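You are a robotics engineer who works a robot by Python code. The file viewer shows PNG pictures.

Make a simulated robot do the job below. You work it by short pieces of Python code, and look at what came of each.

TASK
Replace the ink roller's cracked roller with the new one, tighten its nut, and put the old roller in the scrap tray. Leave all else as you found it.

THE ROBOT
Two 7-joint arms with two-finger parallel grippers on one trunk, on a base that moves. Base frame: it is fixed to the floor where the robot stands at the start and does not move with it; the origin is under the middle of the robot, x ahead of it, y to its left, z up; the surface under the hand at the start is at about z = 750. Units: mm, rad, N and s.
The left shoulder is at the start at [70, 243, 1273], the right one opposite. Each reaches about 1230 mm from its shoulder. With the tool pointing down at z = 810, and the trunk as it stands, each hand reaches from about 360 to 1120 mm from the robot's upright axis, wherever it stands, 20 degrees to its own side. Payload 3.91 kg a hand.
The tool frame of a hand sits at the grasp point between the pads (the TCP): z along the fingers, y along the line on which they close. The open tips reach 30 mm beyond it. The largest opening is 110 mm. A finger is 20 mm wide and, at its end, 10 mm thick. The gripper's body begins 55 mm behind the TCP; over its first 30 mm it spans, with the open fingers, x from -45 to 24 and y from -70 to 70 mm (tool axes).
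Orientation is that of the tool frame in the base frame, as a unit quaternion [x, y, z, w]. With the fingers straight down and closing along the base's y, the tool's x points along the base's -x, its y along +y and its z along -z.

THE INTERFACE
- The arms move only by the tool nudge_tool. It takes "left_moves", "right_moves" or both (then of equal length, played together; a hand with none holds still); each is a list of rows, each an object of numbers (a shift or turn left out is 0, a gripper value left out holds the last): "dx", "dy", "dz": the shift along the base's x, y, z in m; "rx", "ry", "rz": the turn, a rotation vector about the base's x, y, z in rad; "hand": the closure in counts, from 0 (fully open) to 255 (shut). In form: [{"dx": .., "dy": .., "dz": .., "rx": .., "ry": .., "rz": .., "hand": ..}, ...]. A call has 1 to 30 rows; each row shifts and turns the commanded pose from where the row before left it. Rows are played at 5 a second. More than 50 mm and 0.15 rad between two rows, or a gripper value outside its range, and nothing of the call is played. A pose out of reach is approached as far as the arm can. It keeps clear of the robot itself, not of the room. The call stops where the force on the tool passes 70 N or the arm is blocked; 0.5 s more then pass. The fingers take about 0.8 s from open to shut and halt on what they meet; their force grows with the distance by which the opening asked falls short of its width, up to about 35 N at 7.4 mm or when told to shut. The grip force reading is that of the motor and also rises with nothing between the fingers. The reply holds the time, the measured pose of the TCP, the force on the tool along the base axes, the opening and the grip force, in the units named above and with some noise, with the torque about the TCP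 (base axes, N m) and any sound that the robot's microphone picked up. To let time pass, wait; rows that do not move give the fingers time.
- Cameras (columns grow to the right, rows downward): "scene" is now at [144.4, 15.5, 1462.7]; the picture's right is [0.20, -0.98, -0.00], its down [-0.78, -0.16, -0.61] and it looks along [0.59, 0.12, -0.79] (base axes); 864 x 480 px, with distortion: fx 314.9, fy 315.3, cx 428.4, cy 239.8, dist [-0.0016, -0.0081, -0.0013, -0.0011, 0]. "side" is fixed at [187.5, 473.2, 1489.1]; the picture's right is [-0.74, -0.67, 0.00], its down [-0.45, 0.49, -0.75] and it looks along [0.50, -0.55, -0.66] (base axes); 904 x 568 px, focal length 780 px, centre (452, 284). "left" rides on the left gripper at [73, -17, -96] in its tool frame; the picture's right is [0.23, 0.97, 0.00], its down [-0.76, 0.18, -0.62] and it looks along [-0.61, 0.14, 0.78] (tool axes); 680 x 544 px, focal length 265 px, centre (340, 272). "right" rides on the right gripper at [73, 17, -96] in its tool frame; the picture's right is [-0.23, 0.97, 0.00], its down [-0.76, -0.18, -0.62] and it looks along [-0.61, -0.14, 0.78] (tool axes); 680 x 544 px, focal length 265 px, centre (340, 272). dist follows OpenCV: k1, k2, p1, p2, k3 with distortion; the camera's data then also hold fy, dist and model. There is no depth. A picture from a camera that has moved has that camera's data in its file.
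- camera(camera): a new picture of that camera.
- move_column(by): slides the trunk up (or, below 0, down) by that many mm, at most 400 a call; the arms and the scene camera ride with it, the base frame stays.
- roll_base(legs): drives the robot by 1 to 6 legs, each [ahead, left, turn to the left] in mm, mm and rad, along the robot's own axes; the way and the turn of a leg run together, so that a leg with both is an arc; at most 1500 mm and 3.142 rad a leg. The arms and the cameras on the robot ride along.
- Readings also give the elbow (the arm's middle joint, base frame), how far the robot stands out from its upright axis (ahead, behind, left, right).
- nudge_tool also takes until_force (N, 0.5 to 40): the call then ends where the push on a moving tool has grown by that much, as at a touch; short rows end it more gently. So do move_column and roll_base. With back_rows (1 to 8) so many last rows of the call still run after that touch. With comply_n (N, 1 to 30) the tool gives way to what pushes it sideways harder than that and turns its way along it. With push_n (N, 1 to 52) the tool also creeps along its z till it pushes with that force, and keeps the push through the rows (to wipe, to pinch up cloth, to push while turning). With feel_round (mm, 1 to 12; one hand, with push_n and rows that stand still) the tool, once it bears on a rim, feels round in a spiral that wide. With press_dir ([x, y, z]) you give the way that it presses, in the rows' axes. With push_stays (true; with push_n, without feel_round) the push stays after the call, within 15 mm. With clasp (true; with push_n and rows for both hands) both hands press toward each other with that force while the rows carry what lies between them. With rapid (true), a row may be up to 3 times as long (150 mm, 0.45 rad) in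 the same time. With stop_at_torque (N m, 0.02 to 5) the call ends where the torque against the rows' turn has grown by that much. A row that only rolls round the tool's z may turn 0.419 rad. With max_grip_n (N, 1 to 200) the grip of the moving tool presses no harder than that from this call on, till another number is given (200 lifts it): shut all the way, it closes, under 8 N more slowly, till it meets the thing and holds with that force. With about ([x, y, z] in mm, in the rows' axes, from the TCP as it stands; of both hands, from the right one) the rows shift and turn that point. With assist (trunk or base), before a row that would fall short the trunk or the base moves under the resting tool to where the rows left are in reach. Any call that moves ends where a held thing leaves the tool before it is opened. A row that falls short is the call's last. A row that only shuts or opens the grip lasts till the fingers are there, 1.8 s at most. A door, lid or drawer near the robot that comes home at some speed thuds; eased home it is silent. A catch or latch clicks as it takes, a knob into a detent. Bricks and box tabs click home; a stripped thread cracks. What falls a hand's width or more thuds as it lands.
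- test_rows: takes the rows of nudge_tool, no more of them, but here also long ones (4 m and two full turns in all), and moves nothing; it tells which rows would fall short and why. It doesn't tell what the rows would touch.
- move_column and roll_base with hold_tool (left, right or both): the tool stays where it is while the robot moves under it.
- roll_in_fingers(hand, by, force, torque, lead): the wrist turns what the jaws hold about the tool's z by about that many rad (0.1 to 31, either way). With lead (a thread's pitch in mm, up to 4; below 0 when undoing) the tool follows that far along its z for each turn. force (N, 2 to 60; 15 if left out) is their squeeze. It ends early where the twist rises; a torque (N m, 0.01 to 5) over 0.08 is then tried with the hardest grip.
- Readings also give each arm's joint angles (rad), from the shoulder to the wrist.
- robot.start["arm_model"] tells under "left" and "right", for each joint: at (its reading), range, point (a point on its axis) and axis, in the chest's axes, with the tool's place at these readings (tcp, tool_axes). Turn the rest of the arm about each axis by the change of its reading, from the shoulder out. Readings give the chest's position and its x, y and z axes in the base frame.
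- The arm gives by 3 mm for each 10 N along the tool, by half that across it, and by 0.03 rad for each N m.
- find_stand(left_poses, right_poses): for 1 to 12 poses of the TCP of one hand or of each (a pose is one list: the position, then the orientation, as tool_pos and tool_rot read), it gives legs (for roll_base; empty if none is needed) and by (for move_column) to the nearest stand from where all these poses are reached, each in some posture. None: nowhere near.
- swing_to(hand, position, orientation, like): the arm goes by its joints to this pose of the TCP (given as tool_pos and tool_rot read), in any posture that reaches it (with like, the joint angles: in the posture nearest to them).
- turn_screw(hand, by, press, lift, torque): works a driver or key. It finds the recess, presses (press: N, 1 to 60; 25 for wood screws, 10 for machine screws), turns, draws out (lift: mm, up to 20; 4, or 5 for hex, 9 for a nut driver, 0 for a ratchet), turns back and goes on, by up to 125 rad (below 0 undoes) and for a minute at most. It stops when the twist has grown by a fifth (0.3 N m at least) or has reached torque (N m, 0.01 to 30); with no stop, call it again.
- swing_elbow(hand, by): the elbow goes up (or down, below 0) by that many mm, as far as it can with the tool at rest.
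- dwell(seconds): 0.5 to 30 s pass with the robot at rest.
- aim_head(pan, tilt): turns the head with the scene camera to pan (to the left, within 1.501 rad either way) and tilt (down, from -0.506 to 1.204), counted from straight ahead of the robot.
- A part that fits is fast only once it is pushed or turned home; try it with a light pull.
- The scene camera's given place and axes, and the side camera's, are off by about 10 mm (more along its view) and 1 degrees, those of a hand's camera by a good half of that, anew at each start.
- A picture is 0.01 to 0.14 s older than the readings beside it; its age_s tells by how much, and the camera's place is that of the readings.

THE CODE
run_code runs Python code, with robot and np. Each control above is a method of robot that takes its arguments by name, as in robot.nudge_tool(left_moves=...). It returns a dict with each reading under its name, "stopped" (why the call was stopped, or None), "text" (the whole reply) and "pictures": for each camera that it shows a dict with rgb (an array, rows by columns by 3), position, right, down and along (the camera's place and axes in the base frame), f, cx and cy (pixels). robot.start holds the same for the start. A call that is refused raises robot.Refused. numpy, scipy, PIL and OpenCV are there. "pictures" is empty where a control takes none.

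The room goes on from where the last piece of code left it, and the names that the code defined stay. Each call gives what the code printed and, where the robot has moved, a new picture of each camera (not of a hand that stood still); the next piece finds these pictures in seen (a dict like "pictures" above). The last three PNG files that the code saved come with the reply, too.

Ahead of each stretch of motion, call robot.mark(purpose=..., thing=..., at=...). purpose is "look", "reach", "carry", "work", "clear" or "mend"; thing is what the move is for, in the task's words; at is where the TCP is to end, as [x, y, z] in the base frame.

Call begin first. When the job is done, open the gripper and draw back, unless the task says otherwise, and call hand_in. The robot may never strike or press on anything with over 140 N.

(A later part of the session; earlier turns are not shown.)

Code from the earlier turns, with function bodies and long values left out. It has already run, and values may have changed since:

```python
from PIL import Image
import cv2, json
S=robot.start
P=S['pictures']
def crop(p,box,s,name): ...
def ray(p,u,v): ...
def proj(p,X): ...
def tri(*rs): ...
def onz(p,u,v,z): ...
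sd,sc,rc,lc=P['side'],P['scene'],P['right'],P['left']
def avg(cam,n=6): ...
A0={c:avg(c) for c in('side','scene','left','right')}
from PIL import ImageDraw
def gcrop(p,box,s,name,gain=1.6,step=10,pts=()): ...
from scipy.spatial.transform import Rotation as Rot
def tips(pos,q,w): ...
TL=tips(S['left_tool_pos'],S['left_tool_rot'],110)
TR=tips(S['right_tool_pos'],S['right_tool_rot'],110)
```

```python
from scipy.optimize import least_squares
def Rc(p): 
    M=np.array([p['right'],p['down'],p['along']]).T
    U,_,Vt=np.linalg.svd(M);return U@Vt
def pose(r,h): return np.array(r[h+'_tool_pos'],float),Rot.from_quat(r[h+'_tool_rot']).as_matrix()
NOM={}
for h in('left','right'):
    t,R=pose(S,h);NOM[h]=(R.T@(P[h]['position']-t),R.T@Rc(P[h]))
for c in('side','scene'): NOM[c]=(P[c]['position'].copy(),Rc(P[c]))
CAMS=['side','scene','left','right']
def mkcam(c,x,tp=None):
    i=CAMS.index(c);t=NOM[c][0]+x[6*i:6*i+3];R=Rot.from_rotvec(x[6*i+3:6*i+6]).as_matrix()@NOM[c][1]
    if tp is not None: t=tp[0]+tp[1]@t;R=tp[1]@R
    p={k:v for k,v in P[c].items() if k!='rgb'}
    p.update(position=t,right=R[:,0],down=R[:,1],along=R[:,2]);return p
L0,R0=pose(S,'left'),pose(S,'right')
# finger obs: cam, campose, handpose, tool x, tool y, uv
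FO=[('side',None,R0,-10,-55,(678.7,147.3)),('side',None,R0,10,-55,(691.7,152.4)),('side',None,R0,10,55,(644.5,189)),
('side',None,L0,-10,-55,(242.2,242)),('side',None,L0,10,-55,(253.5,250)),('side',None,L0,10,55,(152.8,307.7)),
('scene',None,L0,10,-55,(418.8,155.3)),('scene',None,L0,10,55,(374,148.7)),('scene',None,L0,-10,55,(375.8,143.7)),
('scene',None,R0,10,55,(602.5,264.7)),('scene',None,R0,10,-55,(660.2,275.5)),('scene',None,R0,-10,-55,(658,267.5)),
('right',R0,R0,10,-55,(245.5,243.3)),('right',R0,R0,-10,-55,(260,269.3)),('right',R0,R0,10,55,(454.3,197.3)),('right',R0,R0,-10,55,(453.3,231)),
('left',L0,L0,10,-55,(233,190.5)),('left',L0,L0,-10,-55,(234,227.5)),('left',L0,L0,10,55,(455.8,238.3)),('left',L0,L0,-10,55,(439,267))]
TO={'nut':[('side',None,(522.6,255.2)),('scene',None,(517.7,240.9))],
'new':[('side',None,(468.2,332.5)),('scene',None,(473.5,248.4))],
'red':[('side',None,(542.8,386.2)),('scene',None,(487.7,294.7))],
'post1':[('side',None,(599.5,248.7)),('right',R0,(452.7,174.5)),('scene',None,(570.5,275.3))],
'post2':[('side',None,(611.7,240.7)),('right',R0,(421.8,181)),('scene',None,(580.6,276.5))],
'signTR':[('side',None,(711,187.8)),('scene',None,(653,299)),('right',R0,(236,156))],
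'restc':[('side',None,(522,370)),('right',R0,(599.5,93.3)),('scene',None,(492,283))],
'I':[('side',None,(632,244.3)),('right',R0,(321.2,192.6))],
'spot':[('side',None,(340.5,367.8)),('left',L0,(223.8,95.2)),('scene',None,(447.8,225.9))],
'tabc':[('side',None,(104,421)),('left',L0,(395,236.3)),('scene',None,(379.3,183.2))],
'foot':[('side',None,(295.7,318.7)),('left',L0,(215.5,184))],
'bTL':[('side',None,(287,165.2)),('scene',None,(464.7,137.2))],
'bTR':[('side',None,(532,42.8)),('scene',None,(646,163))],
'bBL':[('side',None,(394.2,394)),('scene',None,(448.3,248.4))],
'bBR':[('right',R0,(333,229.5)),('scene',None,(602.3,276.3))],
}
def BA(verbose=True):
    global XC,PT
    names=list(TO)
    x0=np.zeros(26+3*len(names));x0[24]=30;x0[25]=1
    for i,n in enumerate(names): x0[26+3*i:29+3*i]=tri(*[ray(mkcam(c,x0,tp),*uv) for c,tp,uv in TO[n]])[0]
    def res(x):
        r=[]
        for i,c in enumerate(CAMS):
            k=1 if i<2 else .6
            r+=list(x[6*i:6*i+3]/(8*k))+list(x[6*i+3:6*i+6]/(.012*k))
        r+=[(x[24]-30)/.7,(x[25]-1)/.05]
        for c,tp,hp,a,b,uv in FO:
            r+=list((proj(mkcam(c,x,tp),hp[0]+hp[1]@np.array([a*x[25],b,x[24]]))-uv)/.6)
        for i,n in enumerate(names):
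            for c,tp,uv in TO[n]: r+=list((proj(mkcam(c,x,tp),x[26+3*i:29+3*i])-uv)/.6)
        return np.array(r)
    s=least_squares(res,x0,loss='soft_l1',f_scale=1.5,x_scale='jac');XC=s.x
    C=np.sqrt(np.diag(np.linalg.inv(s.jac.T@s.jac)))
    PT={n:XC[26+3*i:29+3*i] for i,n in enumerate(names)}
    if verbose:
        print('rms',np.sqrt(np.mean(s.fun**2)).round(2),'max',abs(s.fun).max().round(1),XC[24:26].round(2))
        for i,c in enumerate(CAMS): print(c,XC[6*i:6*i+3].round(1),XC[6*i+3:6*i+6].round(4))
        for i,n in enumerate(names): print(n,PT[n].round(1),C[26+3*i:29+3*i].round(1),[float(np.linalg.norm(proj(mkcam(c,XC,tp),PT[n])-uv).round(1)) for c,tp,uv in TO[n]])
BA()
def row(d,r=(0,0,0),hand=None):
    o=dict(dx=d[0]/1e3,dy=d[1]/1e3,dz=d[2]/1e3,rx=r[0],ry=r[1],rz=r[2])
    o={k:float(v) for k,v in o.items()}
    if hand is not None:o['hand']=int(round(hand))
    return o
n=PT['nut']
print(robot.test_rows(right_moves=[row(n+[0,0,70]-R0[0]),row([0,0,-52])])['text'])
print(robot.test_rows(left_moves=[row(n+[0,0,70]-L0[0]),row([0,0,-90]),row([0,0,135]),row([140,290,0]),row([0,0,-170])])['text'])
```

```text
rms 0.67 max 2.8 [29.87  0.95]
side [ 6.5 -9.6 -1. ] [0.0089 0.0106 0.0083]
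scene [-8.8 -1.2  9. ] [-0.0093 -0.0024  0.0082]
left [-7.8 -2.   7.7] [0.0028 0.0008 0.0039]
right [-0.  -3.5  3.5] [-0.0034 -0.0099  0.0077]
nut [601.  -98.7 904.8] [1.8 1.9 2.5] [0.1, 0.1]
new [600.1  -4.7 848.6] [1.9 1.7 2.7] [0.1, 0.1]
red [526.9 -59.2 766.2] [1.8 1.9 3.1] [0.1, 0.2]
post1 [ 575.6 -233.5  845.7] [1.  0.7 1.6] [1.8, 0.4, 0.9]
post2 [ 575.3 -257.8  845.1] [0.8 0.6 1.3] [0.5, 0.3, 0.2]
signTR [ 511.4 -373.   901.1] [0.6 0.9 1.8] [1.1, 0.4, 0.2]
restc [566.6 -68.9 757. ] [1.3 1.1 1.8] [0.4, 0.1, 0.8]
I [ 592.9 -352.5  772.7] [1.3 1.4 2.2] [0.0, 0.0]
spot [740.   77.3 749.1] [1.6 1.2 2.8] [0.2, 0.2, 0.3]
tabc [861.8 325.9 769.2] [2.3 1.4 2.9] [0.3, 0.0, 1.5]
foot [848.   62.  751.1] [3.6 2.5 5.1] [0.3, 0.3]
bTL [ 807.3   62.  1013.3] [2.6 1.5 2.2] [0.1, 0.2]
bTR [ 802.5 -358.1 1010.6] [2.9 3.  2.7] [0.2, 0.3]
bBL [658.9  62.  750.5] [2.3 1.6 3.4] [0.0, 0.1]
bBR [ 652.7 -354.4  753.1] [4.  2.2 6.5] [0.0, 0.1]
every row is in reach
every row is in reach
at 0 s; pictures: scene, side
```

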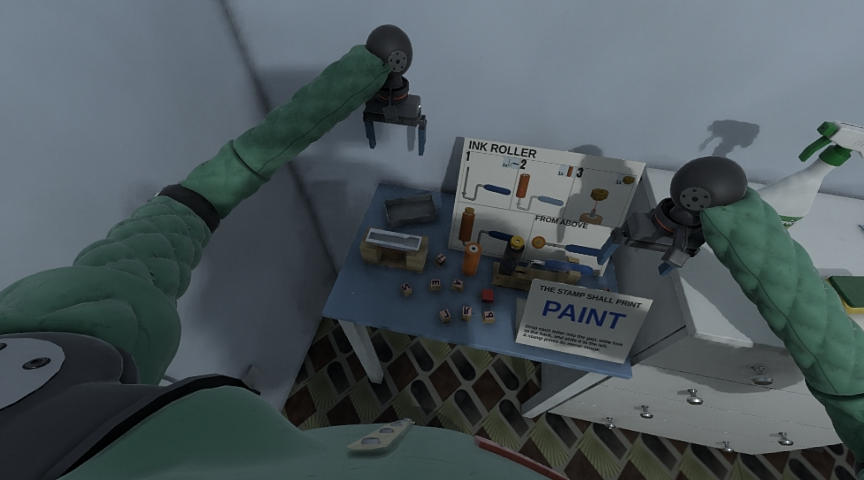

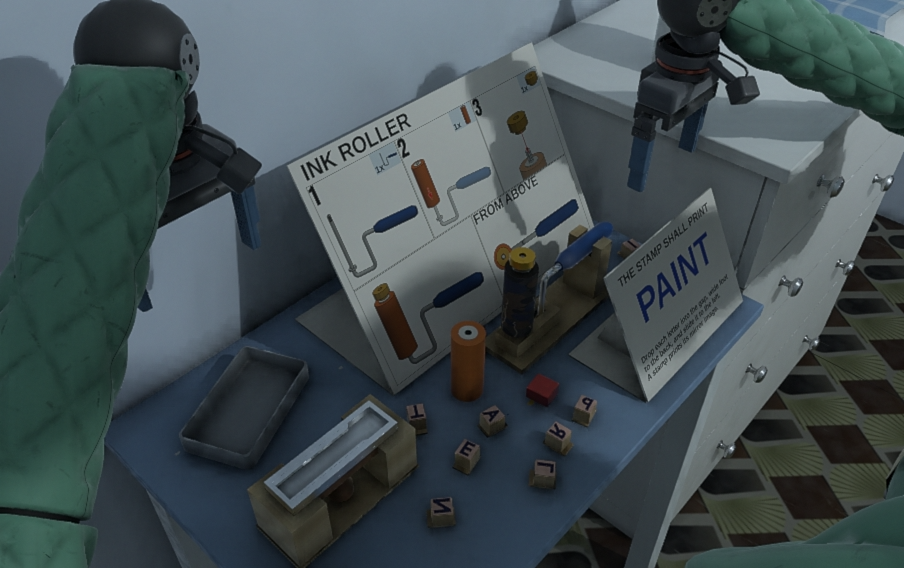

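```python
del TO['tabc']; BA(False); print(PT['nut'],PT['new'])
CMD={'left':L0[0].copy(),'right':R0[0].copy()}
HAND={'left':0,'right':0}
def cnt(w): return int(round(255*(1-w/110)))
def path(pts,rad=30,step=28,nmin=3):
    pts=[np.array(p,float) for p in pts];out=[pts[0]]
    for i in range(1,len(pts)-1):
        a,b,c=pts[i-1:i+2];la=np.linalg.norm(a-b);lb=np.linalg.norm(c-b)
        r=rad[i-1] if hasattr(rad,'__len__') else rad
        ra=min(r,la*(1 if i==1 else .5));rb=min(r,lb*(1 if i==len(pts)-2 else .5))
        p0=b+(a-b)/la*ra;p2=b+(c-b)/lb*rb
        out+=[(1-t)**2*p0+2*t*(1-t)*b+t*t*p2 for t in np.linspace(0,1,15)]
    out.append(pts[-1]);out=np.array(out)
    s=np.r_[0,np.cumsum(np.linalg.norm(np.diff(out,axis=0),axis=1))]
    n=max(nmin,int(np.ceil(s[-1]/step)))
    t=np.linspace(0,1,n+1);u=(3*t*t-2*t**3)*s[-1]
    return np.array([np.interp(u,s,out[:,k]) for k in range(3)]).T
def rows_for(h,way,hand=None,rot=(0,0,0),**kw):
    q=path([CMD[h]]+list(way),**kw);d=np.diff(q,axis=0);n=len(d)
    t=np.linspace(0,1,n+1);w=np.diff(3*t*t-2*t**3)
    return [row(d[i],np.array(rot)*w[i],None if hand is None else HAND[h]+(hand-HAND[h])*min(1,(i+1)/max(1,n-2))) for i in range(n)]
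def show(r,hs=('left','right')):
    print('t',r['t'],'stopped',r['stopped'])
    for h in hs: print(h,r[h+'_tool_pos'],r[h+'_tool_rot'],'F',r[h+'_ft_force'],'T',r[h+'_wrist_torque'],'w',r[h+'_gripper_width'],'g',r[h+'_grip_force'],r[h+'_joint angles'])
    for l in r['text'].split('\n'):
        if 'sound' in l.lower() or 'heard' in l.lower() or 'mean' in l.lower(): print(l)
def go(h,way,hand=None,rot=(0,0,0),opts={},**kw):
    global last
    rows=rows_for(h,way,hand,rot,**kw)
    last=robot.nudge_tool(**{h+'_moves':rows},**opts)
    CMD[h]=np.array(way[-1],float) if not last['stopped'] else np.array(last[h+'_tool_pos'],float)
    if hand is not None: HAND[h]=hand
    show(last,(h,));return last
tg=[PT['nut'][0],PT['nut'][1],953]
robot.mark(purpose='reach',thing='nut',at=[float(tg[0]),float(tg[1]),924.0])
r=go('right',[[594,-135,968],tg],hand=cnt(52),step=24)
```

```text
[600.88748481 -98.57920913 904.95288878] [600.09814709  -4.61947812 848.59677458]
t 3.0 stopped None
right [600.7, -98.1, 956.6] [0.0, 1.0, 0.0, -0.002] F [0.9, -0.4, 1.4] T [-0.04, -0.01, 0.03] w 52.1 g 0.0 [1.044, 0.717, -1.232, 2.168, 1.225, -1.763, 1.349]
at 3 s; pictures: scene, right, side
```

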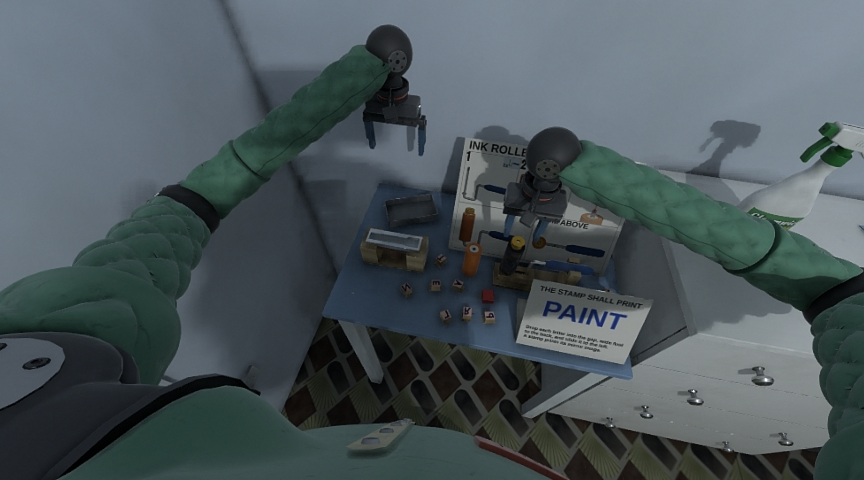

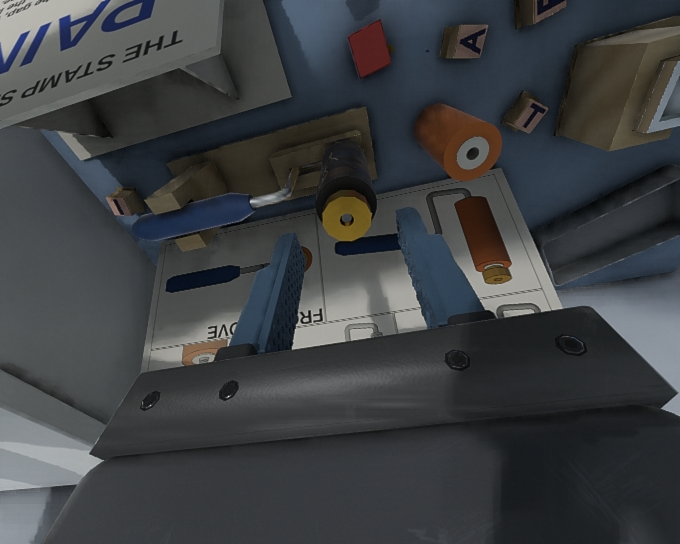

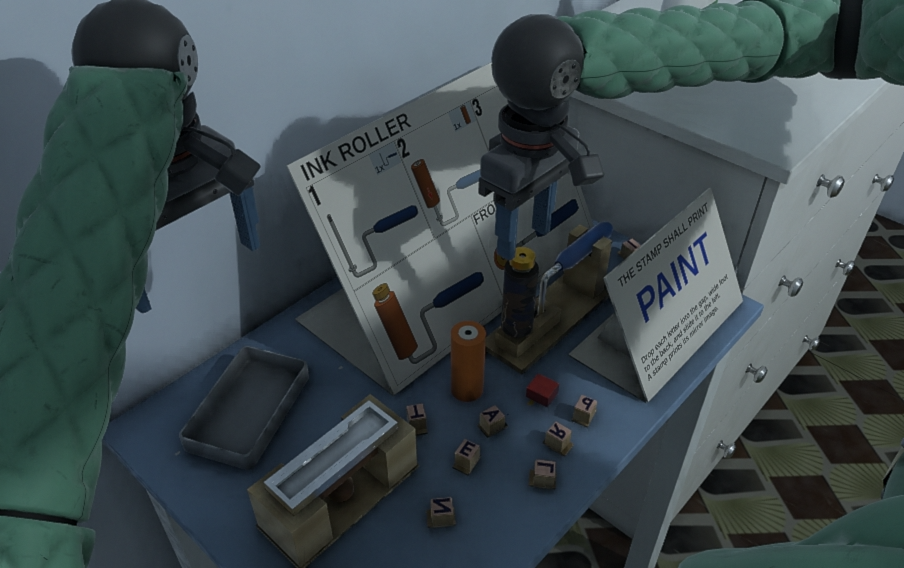

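```python
print(robot.camera(camera='right')['text'])
A1={c:avg(c) for c in('side','scene','right')}
def tp_from(p,h):
    R=Rc(p)@NOM[h][1].T;return (p['position']-R@NOM[h][0],R)
R1=tp_from(A1['right'],'right');print(R1, A1['scene']['position'],A1['right']['spread'])
c1=mkcam('right',XC,R1);sdc=mkcam('side',XC)
T1=tips(R1[0],Rot.from_matrix(R1[1]).as_quat(),52)
gcrop(A1['right'],(270,90,520,270),6,'a.png',gain=1.3,pts=[proj(c1,t) for t in T1+list(PT.values())])
gcrop(A1['side'],(470,190,590,350),8,'b.png',gain=1.4,pts=[proj(sdc,t) for t in T1+list(PT.values())])
gcrop(A1['right'],(90,0,420,260),4,'c.png',gain=1.3,step=20,pts=[proj(c1,t) for t in T1+list(PT.values())])
```

```text
taken
(array([602.44913579, -99.06188049, 955.09156495]), array([[-0.999986  ,  0.00158221, -0.0050487 ],
       [ 0.00158729,  0.99999824, -0.00100298],
       [ 0.0050471 , -0.00101098, -0.99998675]])) [ 146.3   17.3 1462.8] [1.13686838e-13 1.42108547e-14 0.00000000e+00]
at 3 s; pictures: a.png, b.png, c.png
```

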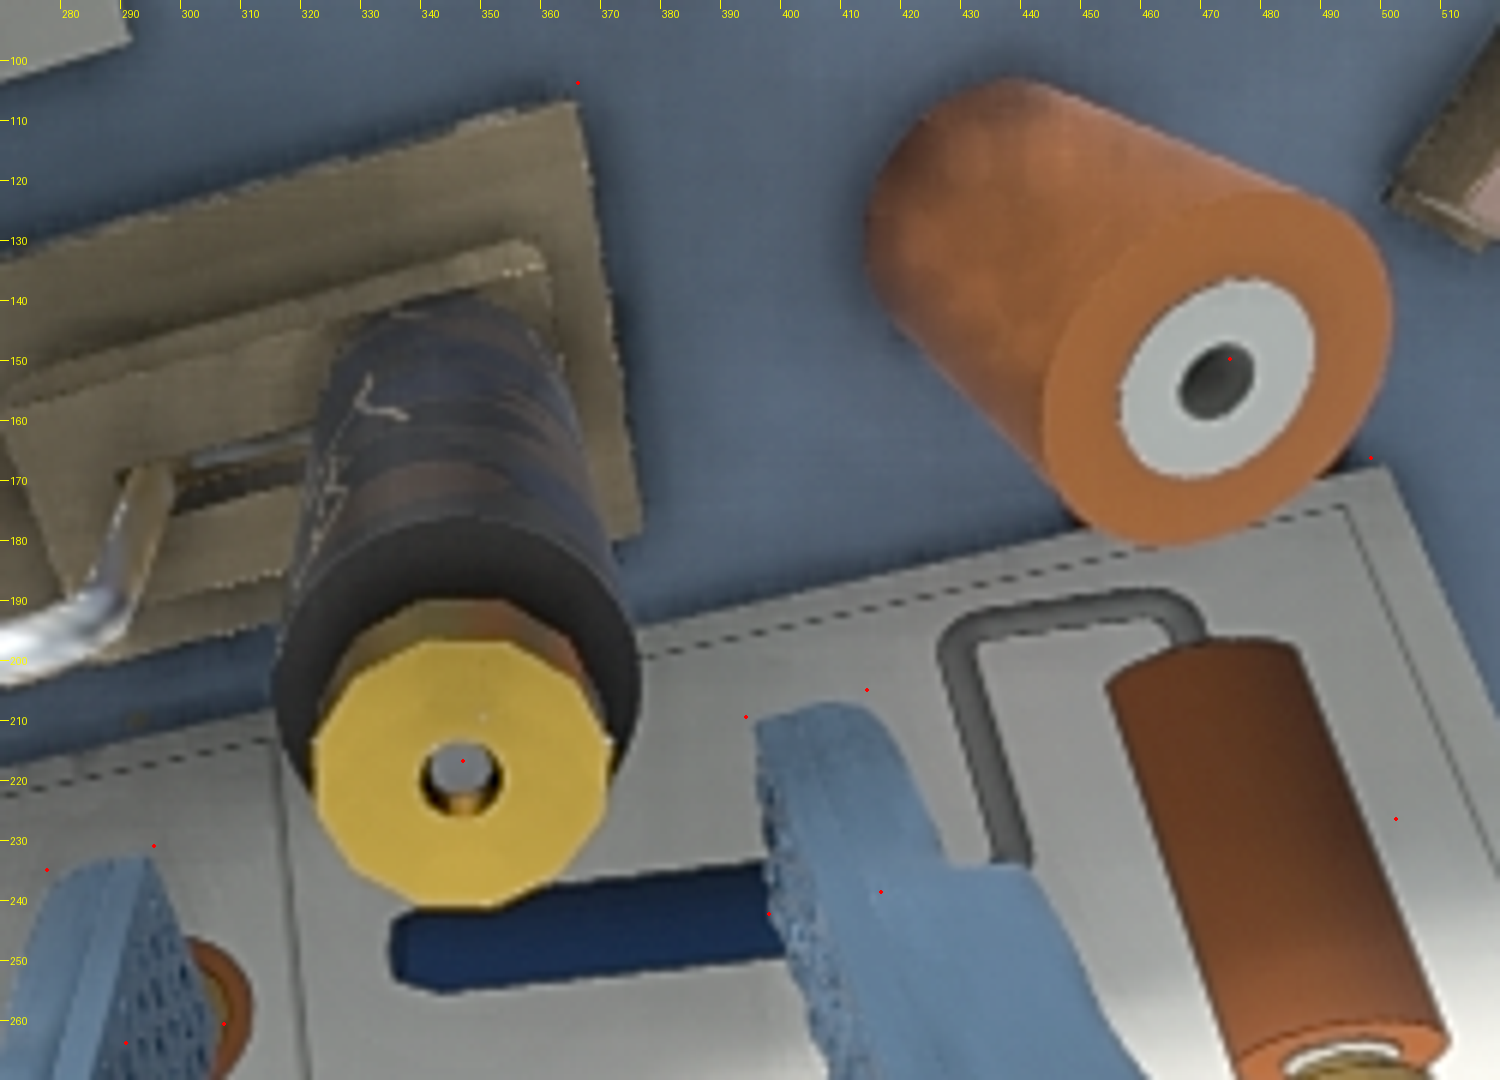

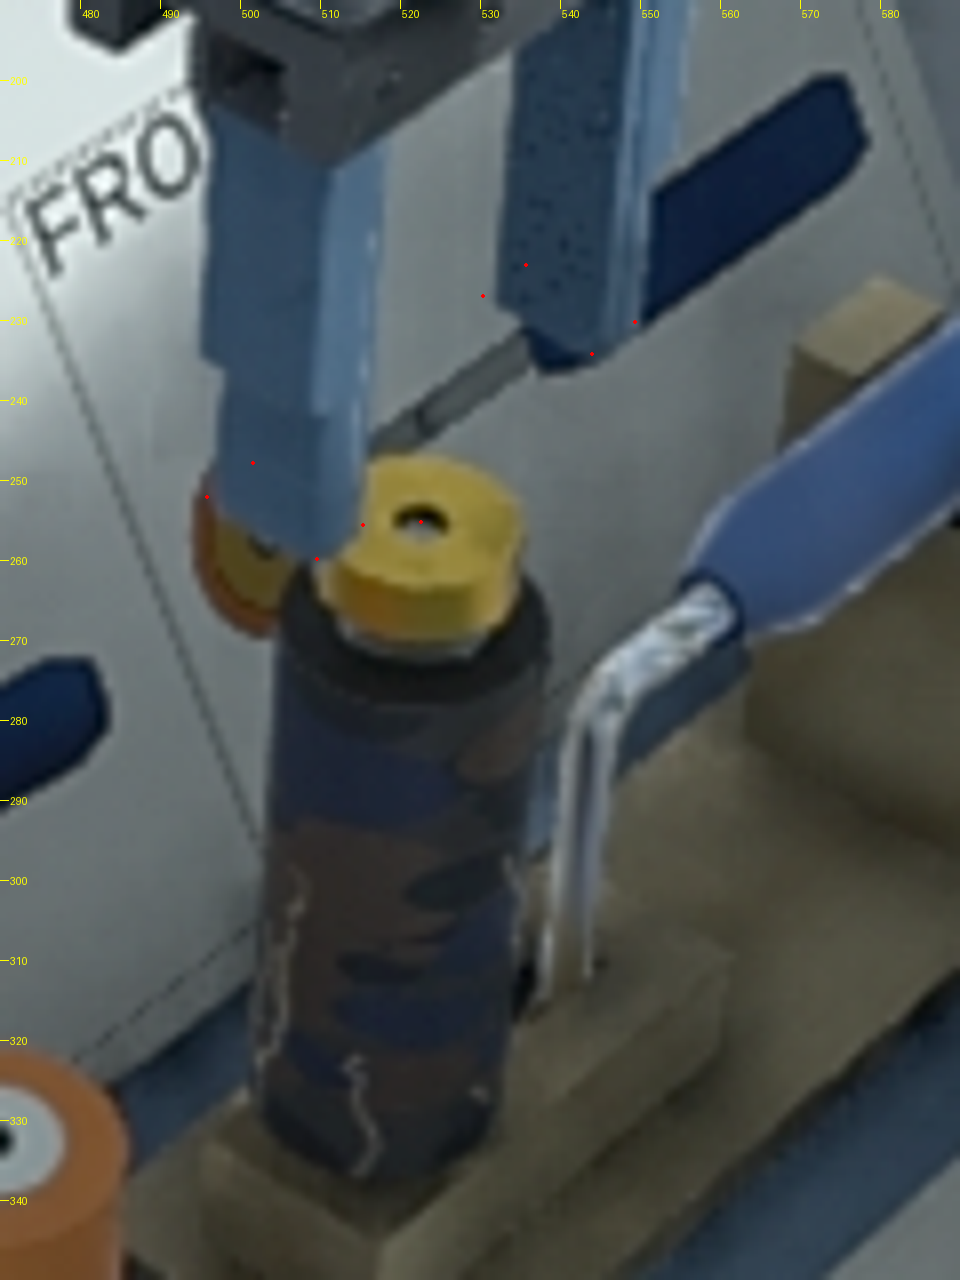

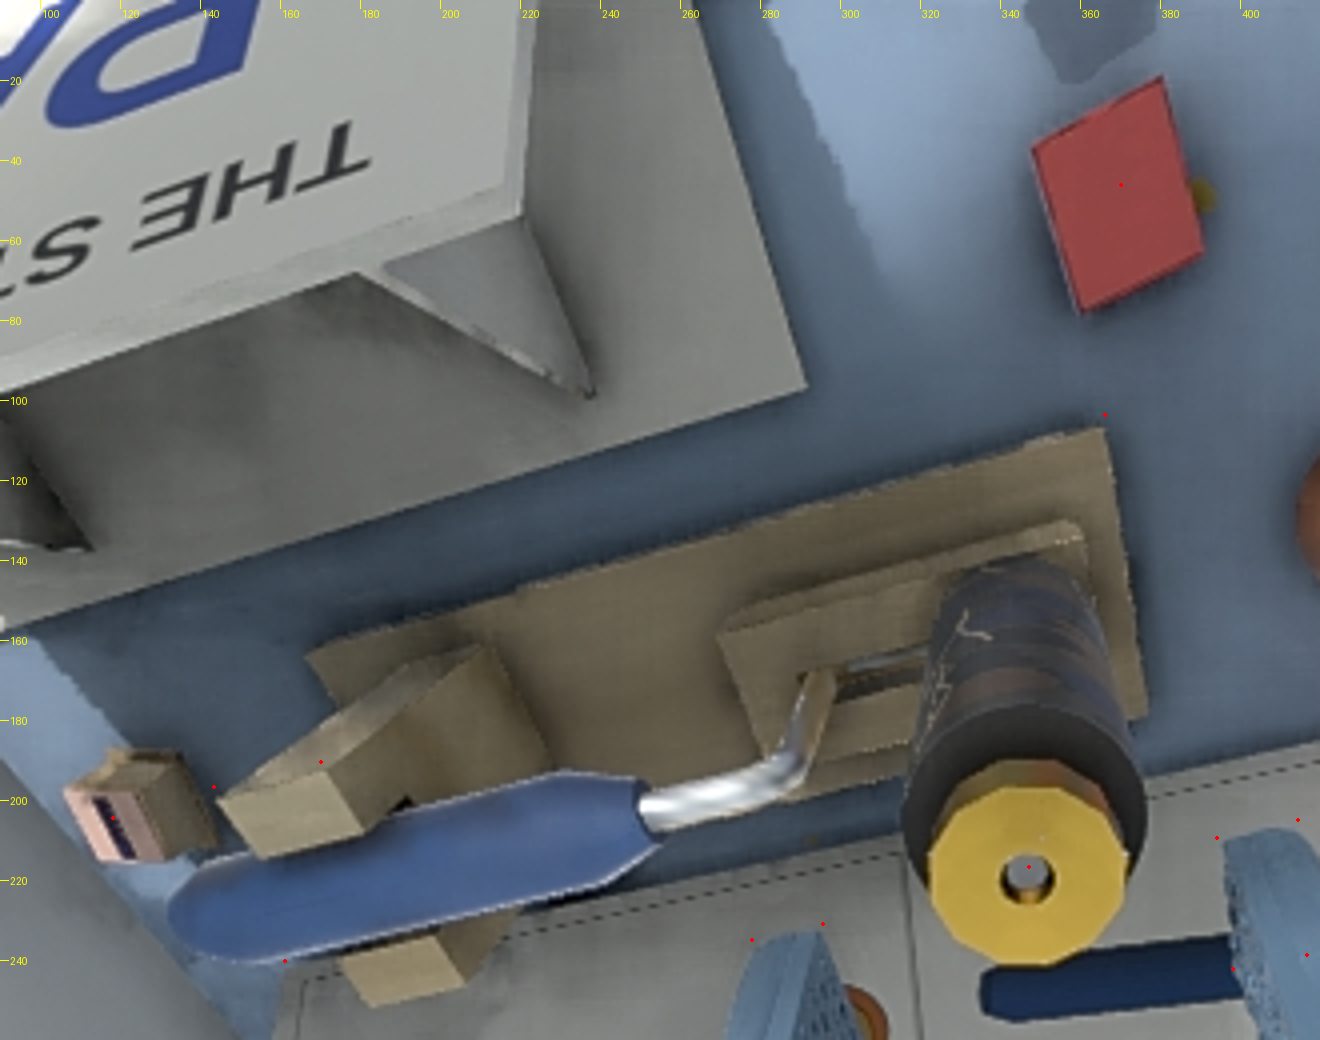

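```python
FO+=[('right',R1,R1,10,-26,(294.6,232.7)),('right',R1,R1,-10,-26,(306,261.5)),('right',R1,R1,10,26,(396,210.3)),('right',R1,R1,-10,26,(398.2,241.3)),
('side',None,R1,-10,-26,(532,227.8)),('side',None,R1,10,-26,(544.6,234.6))]
TO['nut'].append(('right',R1,(346.8,219.6)))
TO['new'].append(('right',R1,(472.8,153.3)))
TO['red'].append(('right',R1,(369.7,49.5)))
TO['post1'].append(('right',R1,(171.3,192)))
TO['post2'].append(('right',R1,(144.3,199)))
TO['restc'].append(('right',R1,(366,107.3)))
TO['I'].append(('right',R1,(118.7,206.7)))
TO['bBL'].append(('right',R1,(500.5,167.2)))
TO['sfoot']=[('right',R1,(292,96.5)),('side',None,(569,354.3)),('right',R0,(527.5,84))]
TO['ysp']=[('right',R1,(390,48.7)),('side',None,(531,402.3))]
BA()
c1=mkcam('right',XC,R1);sdc=mkcam('side',XC)
def circ(c,r,n=36): return [np.array(c)+[r*np.cos(a),r*np.sin(a),0] for a in np.linspace(0,2*np.pi,n,endpoint=False)]
n=PT['nut'];print('nut in tool',R1[1].T@(n-R1[0]))
for uv in[(322,213.3),(371.8,213.3),(340.5,196.5),(353.5,196.5),(341,241),(352.7,241.2),(340,220),(353.7,220)]:
    q=onz(c1,*uv,n[2]);print(uv,(q-n).round(1),np.linalg.norm(q-n).round(1),np.degrees(np.arctan2(*(q-n)[1::-1])).round(0))
m=PT['new']
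for uv in[(444,157),(502,143),(465,180.8),(466.5,155),(479,152),(472,159.8),(474,147)]:
    q=onz(c1,*uv,m[2]);print(uv,np.linalg.norm(q-m).round(1))
pts=circ(n,15)+circ(n-[0,0,12],15)+circ(n-[0,0,17],20)+circ(n-[0,0,117],20)+circ(m,20)+circ(m-[0,0,100],20)
gcrop(A1['right'],(300,90,520,260),6,'a.png',gain=1.3,pts=[proj(c1,t) for t in pts])
gcrop(A0['side'],(440,235,560,410),7,'b.png',gain=1.6,pts=[proj(sdc,t) for t in pts])
```

```text
rms 0.77 max 3.3 [29.83  0.95]
side [10.1 -4.7 -8. ] [0.0028 0.0065 0.0016]
scene [-8.6  0.1  8.2] [-0.0109 -0.0034  0.007 ]
left [-7.6 -1.3  7.5] [0.0073 0.0001 0.006 ]
right [-0.6 -2.3  3.8] [ 0.0002 -0.0072  0.0151]
nut [602.9 -99.2 903.9] [0.8 0.4 1.4] [0.1, 0.4, 0.1]
new [602.9  -5.7 846.9] [0.7 0.5 1.2] [0.2, 0.4, 0.2]
red [529.1 -59.9 765.2] [0.9 0.6 1.4] [0.2, 0.1, 0.1]
post1 [ 576.1 -233.9  845.2] [0.6 0.5 1. ] [2.3, 0.5, 0.8, 0.1]
post2 [ 575.7 -258.3  845.3] [0.6 0.5 1. ] [0.8, 0.8, 0.3, 0.2]
signTR [ 511.  -372.3  901.9] [0.5 0.8 1.7] [0.8, 0.6, 0.2]
restc [568.7 -69.7 756.4] [1.  0.6 1.3] [0.3, 0.7, 0.7, 0.7]
I [ 592.7 -353.   773.9] [1.  0.9 1.4] [0.4, 0.8, 0.4]
spot [739.5  77.1 752.4] [1.8 1.3 2.9] [0.3, 0.2, 0.2]
foot [845.7  62.3 756.5] [4.1 2.9 5.9] [0.5, 0.4]
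bTL [ 807.4   61.8 1013.5] [2.5 1.5 2.2] [0.1, 0.2]
bTR [ 800.2 -356.9 1013. ] [2.9 3.  2.6] [0.1, 0.2]
bBL [660.   61.8 752.2] [1.1 0.7 1.5] [0.2, 0.6, 0.1]
bBR [ 652.6 -355.6  752.1] [3.7 1.7 6.1] [0.2, 0.6]
sfoot [ 544.6 -135.3  750.7] [1.  0.7 1.2] [0.1, 0.6, 0.3]
ysp [532.5 -41.6 749.1] [1.  0.6 1.5] [0.4, 0.7]
nut in tool [-0.74022772 -0.09198985 51.20375062]
(322, 213.3) [ -7.4 -13.3   0. ] 15.2 -119.0
(371.8, 213.3) [-0.3 15.3  0. ] 15.3 91.0
(340.5, 196.5) [-14.8  -0.2   0. ] 14.8 -179.0
(353.5, 196.5) [-13.   7.   0.] 14.8 152.0
(341, 241) [13.9 -7.   0. ] 15.5 -27.0
(352.7, 241.2) [15.8  0.2  0. ] 15.8 1.0
(340, 220) [-0.6 -4.   0. ] 4.0 -99.0
(353.7, 220) [1.4 4.  0. ] 4.2 71.0
(444, 157) 20.0
(502, 143) 19.5
(465, 180.8) 19.9
(466.5, 155) 4.3
(479, 152) 4.3
(472, 159.8) 4.7
(474, 147) 4.1
at 3 s; pictures: a.png, b.png
```

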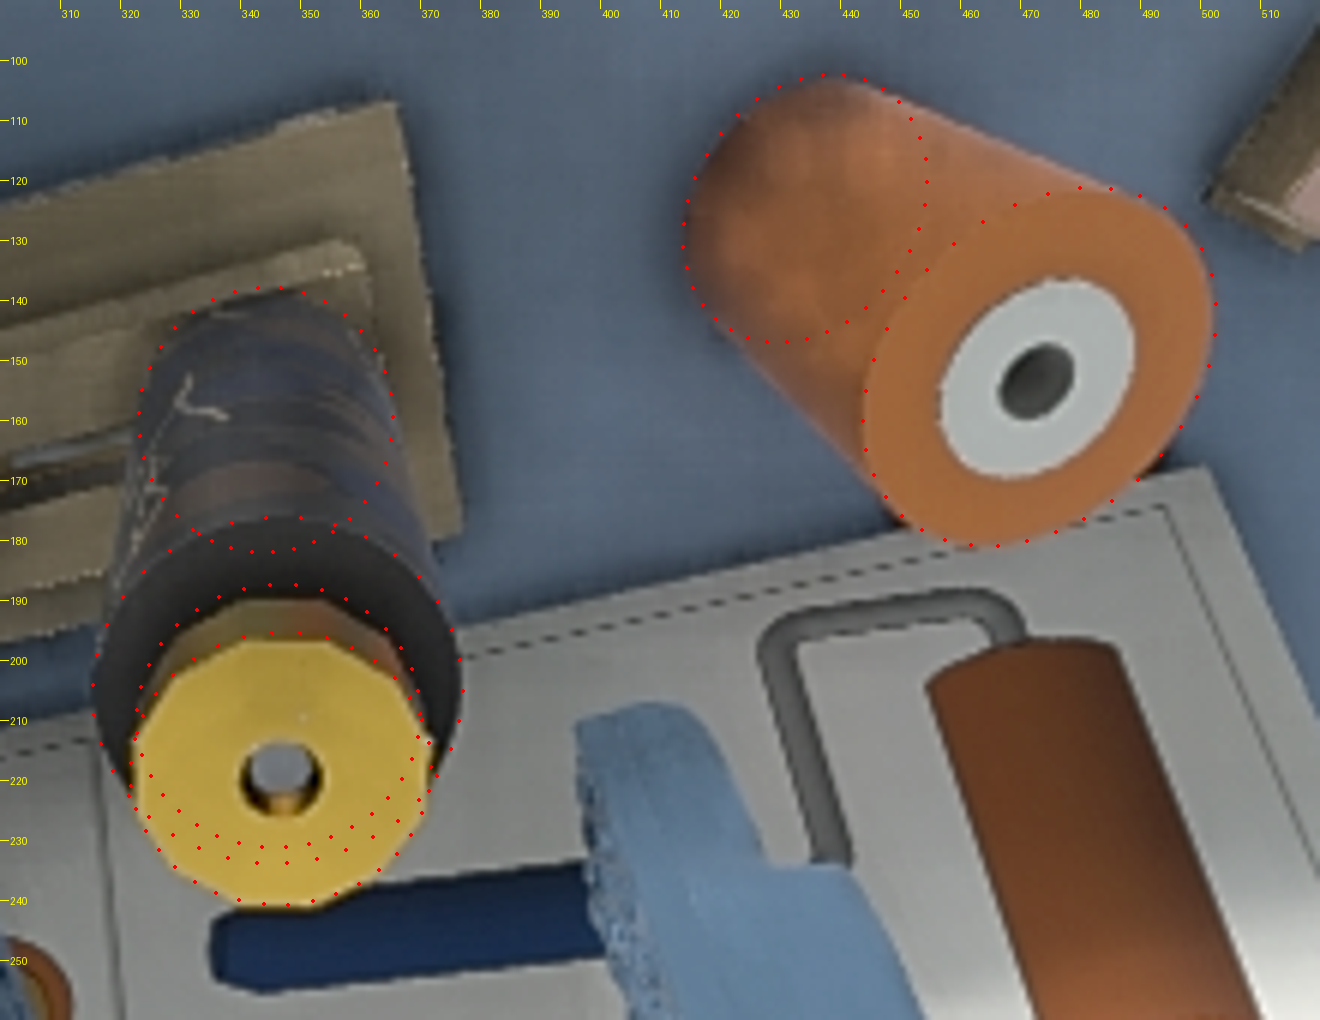

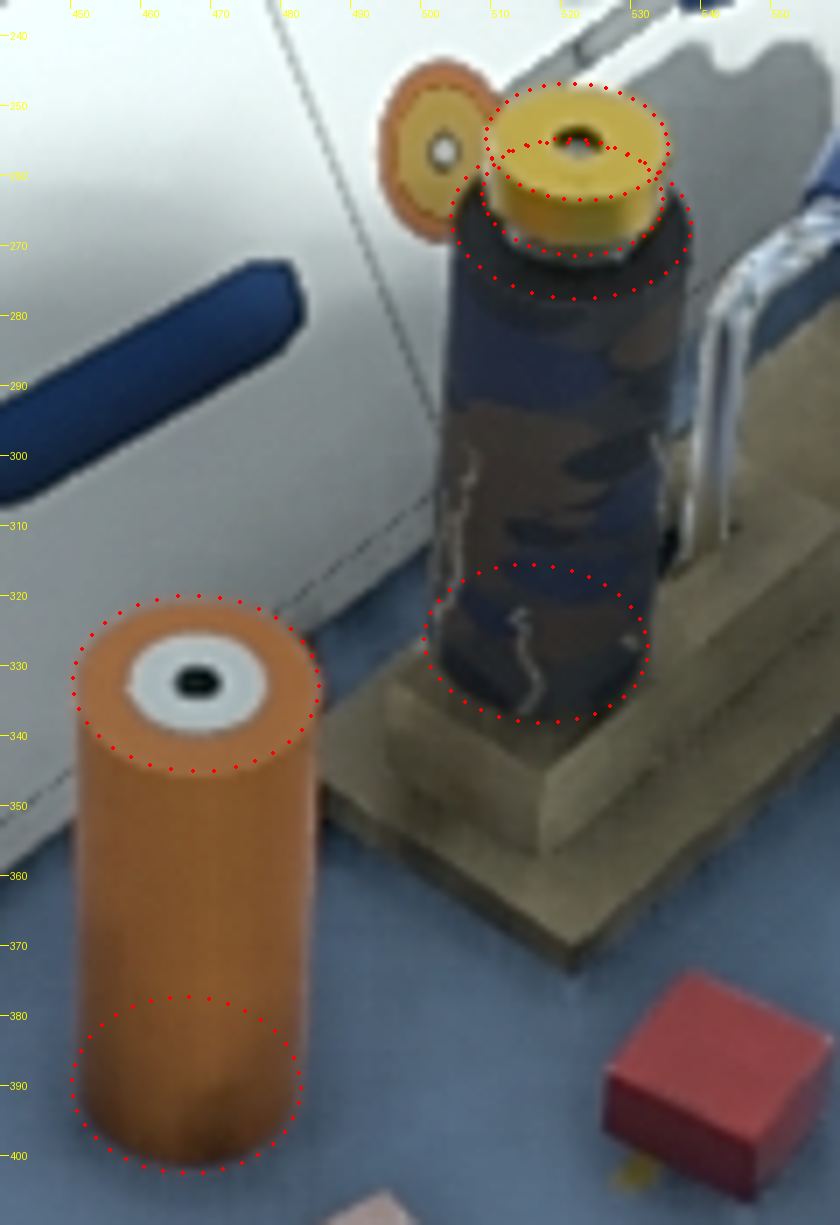

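```python
tg=CMD['right']+[0.4,-0.1,-31.5]
r=go('right',[tg],hand=cnt(40),rot=(0,0,-0.25),step=8)
A2={c:avg(c,4) for c in('side','right')}
R2=tp_from(A2['right'],'right');print(R2)
c2=mkcam('right',XC,R2)
T2=tips(R2[0],Rot.from_matrix(R2[1]).as_quat(),40)
pts=circ(n,15)+circ(n,4,12)+[R2[0]+R2[1]@[0,0,R2[0][2]-n[2]]]
gcrop(A2['right'],(270,180,440,310),7,'a.png',gain=1.3,pts=[proj(c2,t) for t in pts+T2])
gcrop(A2['side'],(470,200,580,310),8,'b.png',gain=1.6,pts=[proj(sdc,t) for t in pts+T2])
```

```text
t 4.1 stopped None
right [600.0, -97.5, 925.5] [0.126, 0.992, 0.001, -0.001] F [0.0, 0.3, -0.3] T [0.0, -0.03, -0.02] w 39.9 g 0.1 [0.984, 0.71, -1.225, 2.15, 1.166, -1.749, 1.576]
(array([600.18320098, -98.43389501, 924.97576748]), array([[-9.68592284e-01,  2.48597822e-01, -5.30194862e-03],
       [ 2.48599142e-01,  9.68606365e-01,  4.18945577e-04],
       [ 5.23965014e-03, -9.12272425e-04, -9.99985857e-01]]))
at 4 s; pictures: scene, right, side, a.png, b.png
```

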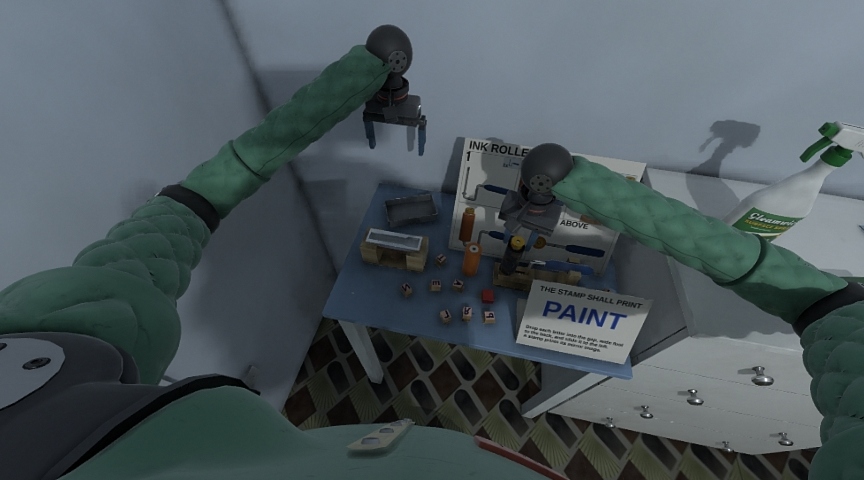

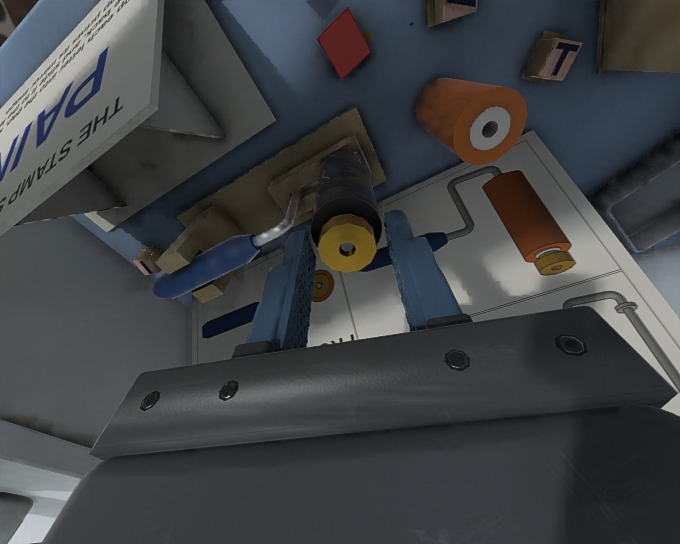

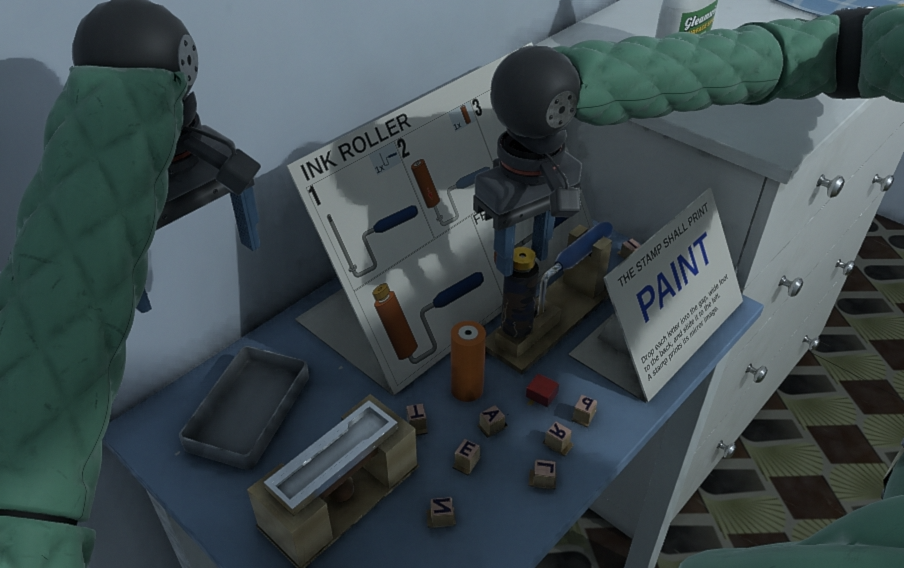

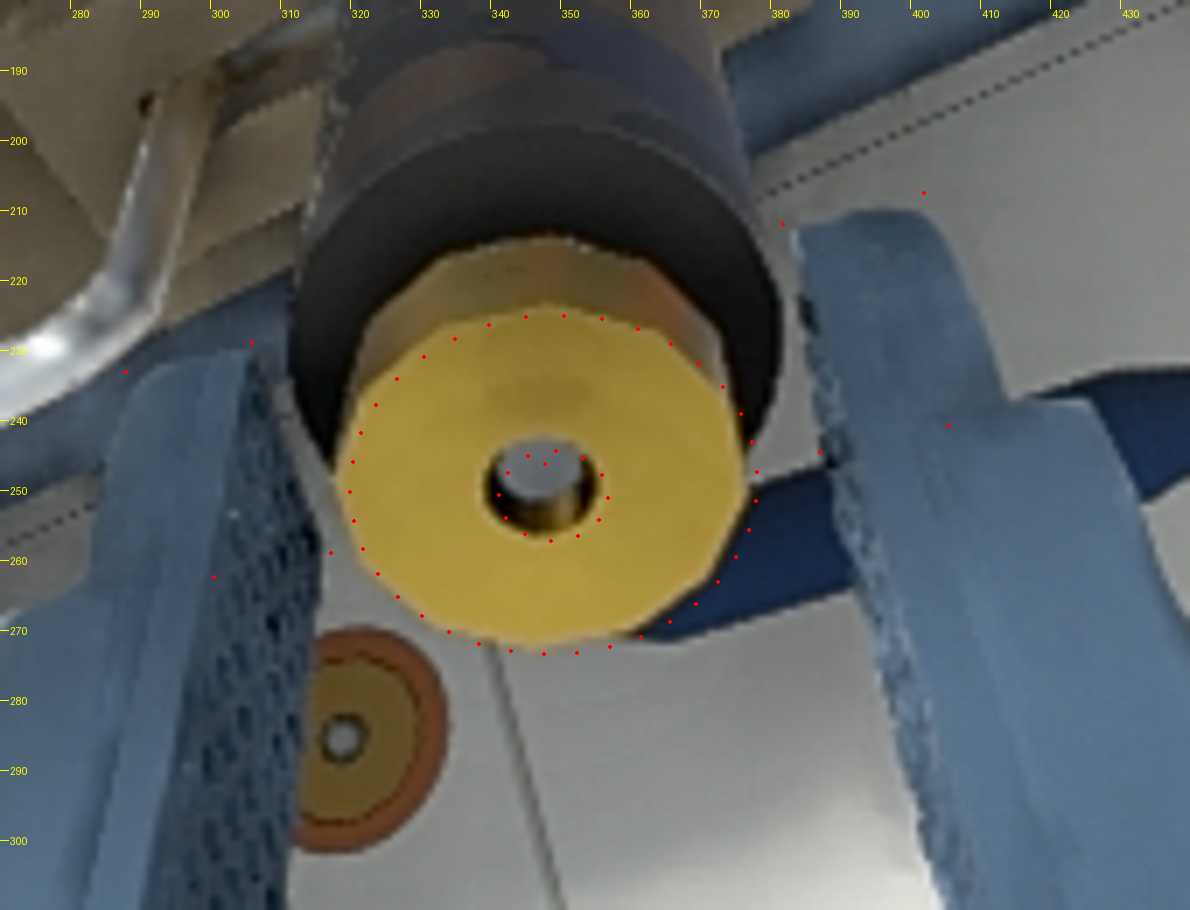

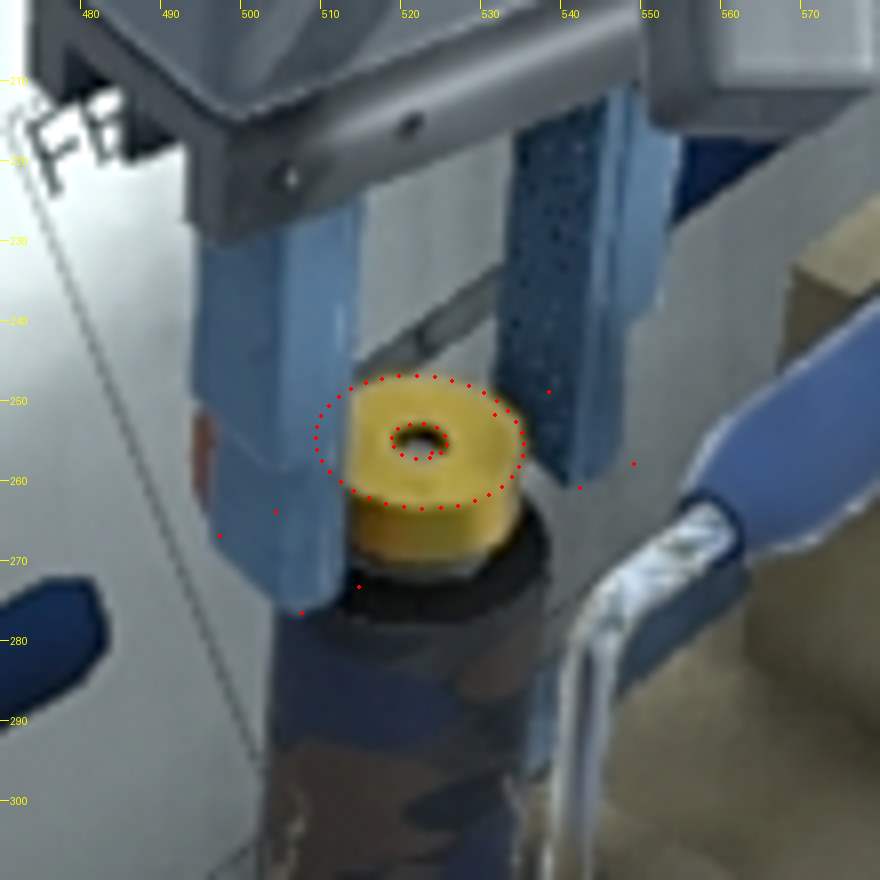

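```python
gcrop(A2['right'],(300,0,560,180),5,'a.png',gain=1.3,pts=[proj(c2,t) for t in PT.values()])
gcrop(A2['right'],(120,100,300,300),6,'b.png',gain=1.5,pts=[proj(c2,t) for t in PT.values()])
print({k:proj(c2,v).round(1) for k,v in PT.items()})
```

```text
{'nut': array([349.1, 250.9]), 'new': array([490.2, 131.9]), 'red': array([345.8,  48. ]), 'post1': array([178.8, 251.5]), 'post2': array([157.4, 263. ]), 'signTR': array([-97.7, 312.6]), 'restc': array([357. , 109.5]), 'I': array([148. , 267.5]), 'spot': array([554.2, 198.3]), 'foot': array([545.7, 274.9]), 'bTL': array([896. , 588.2]), 'bTR': array([196.6, 594.1]), 'bBL': array([532.5, 131.9]), 'bBR': array([194.5, 289.2]), 'sfoot': array([278.3, 121.6]), 'ysp': array([368.8,  39.1])}
at 4 s; pictures: a.png, b.png
```

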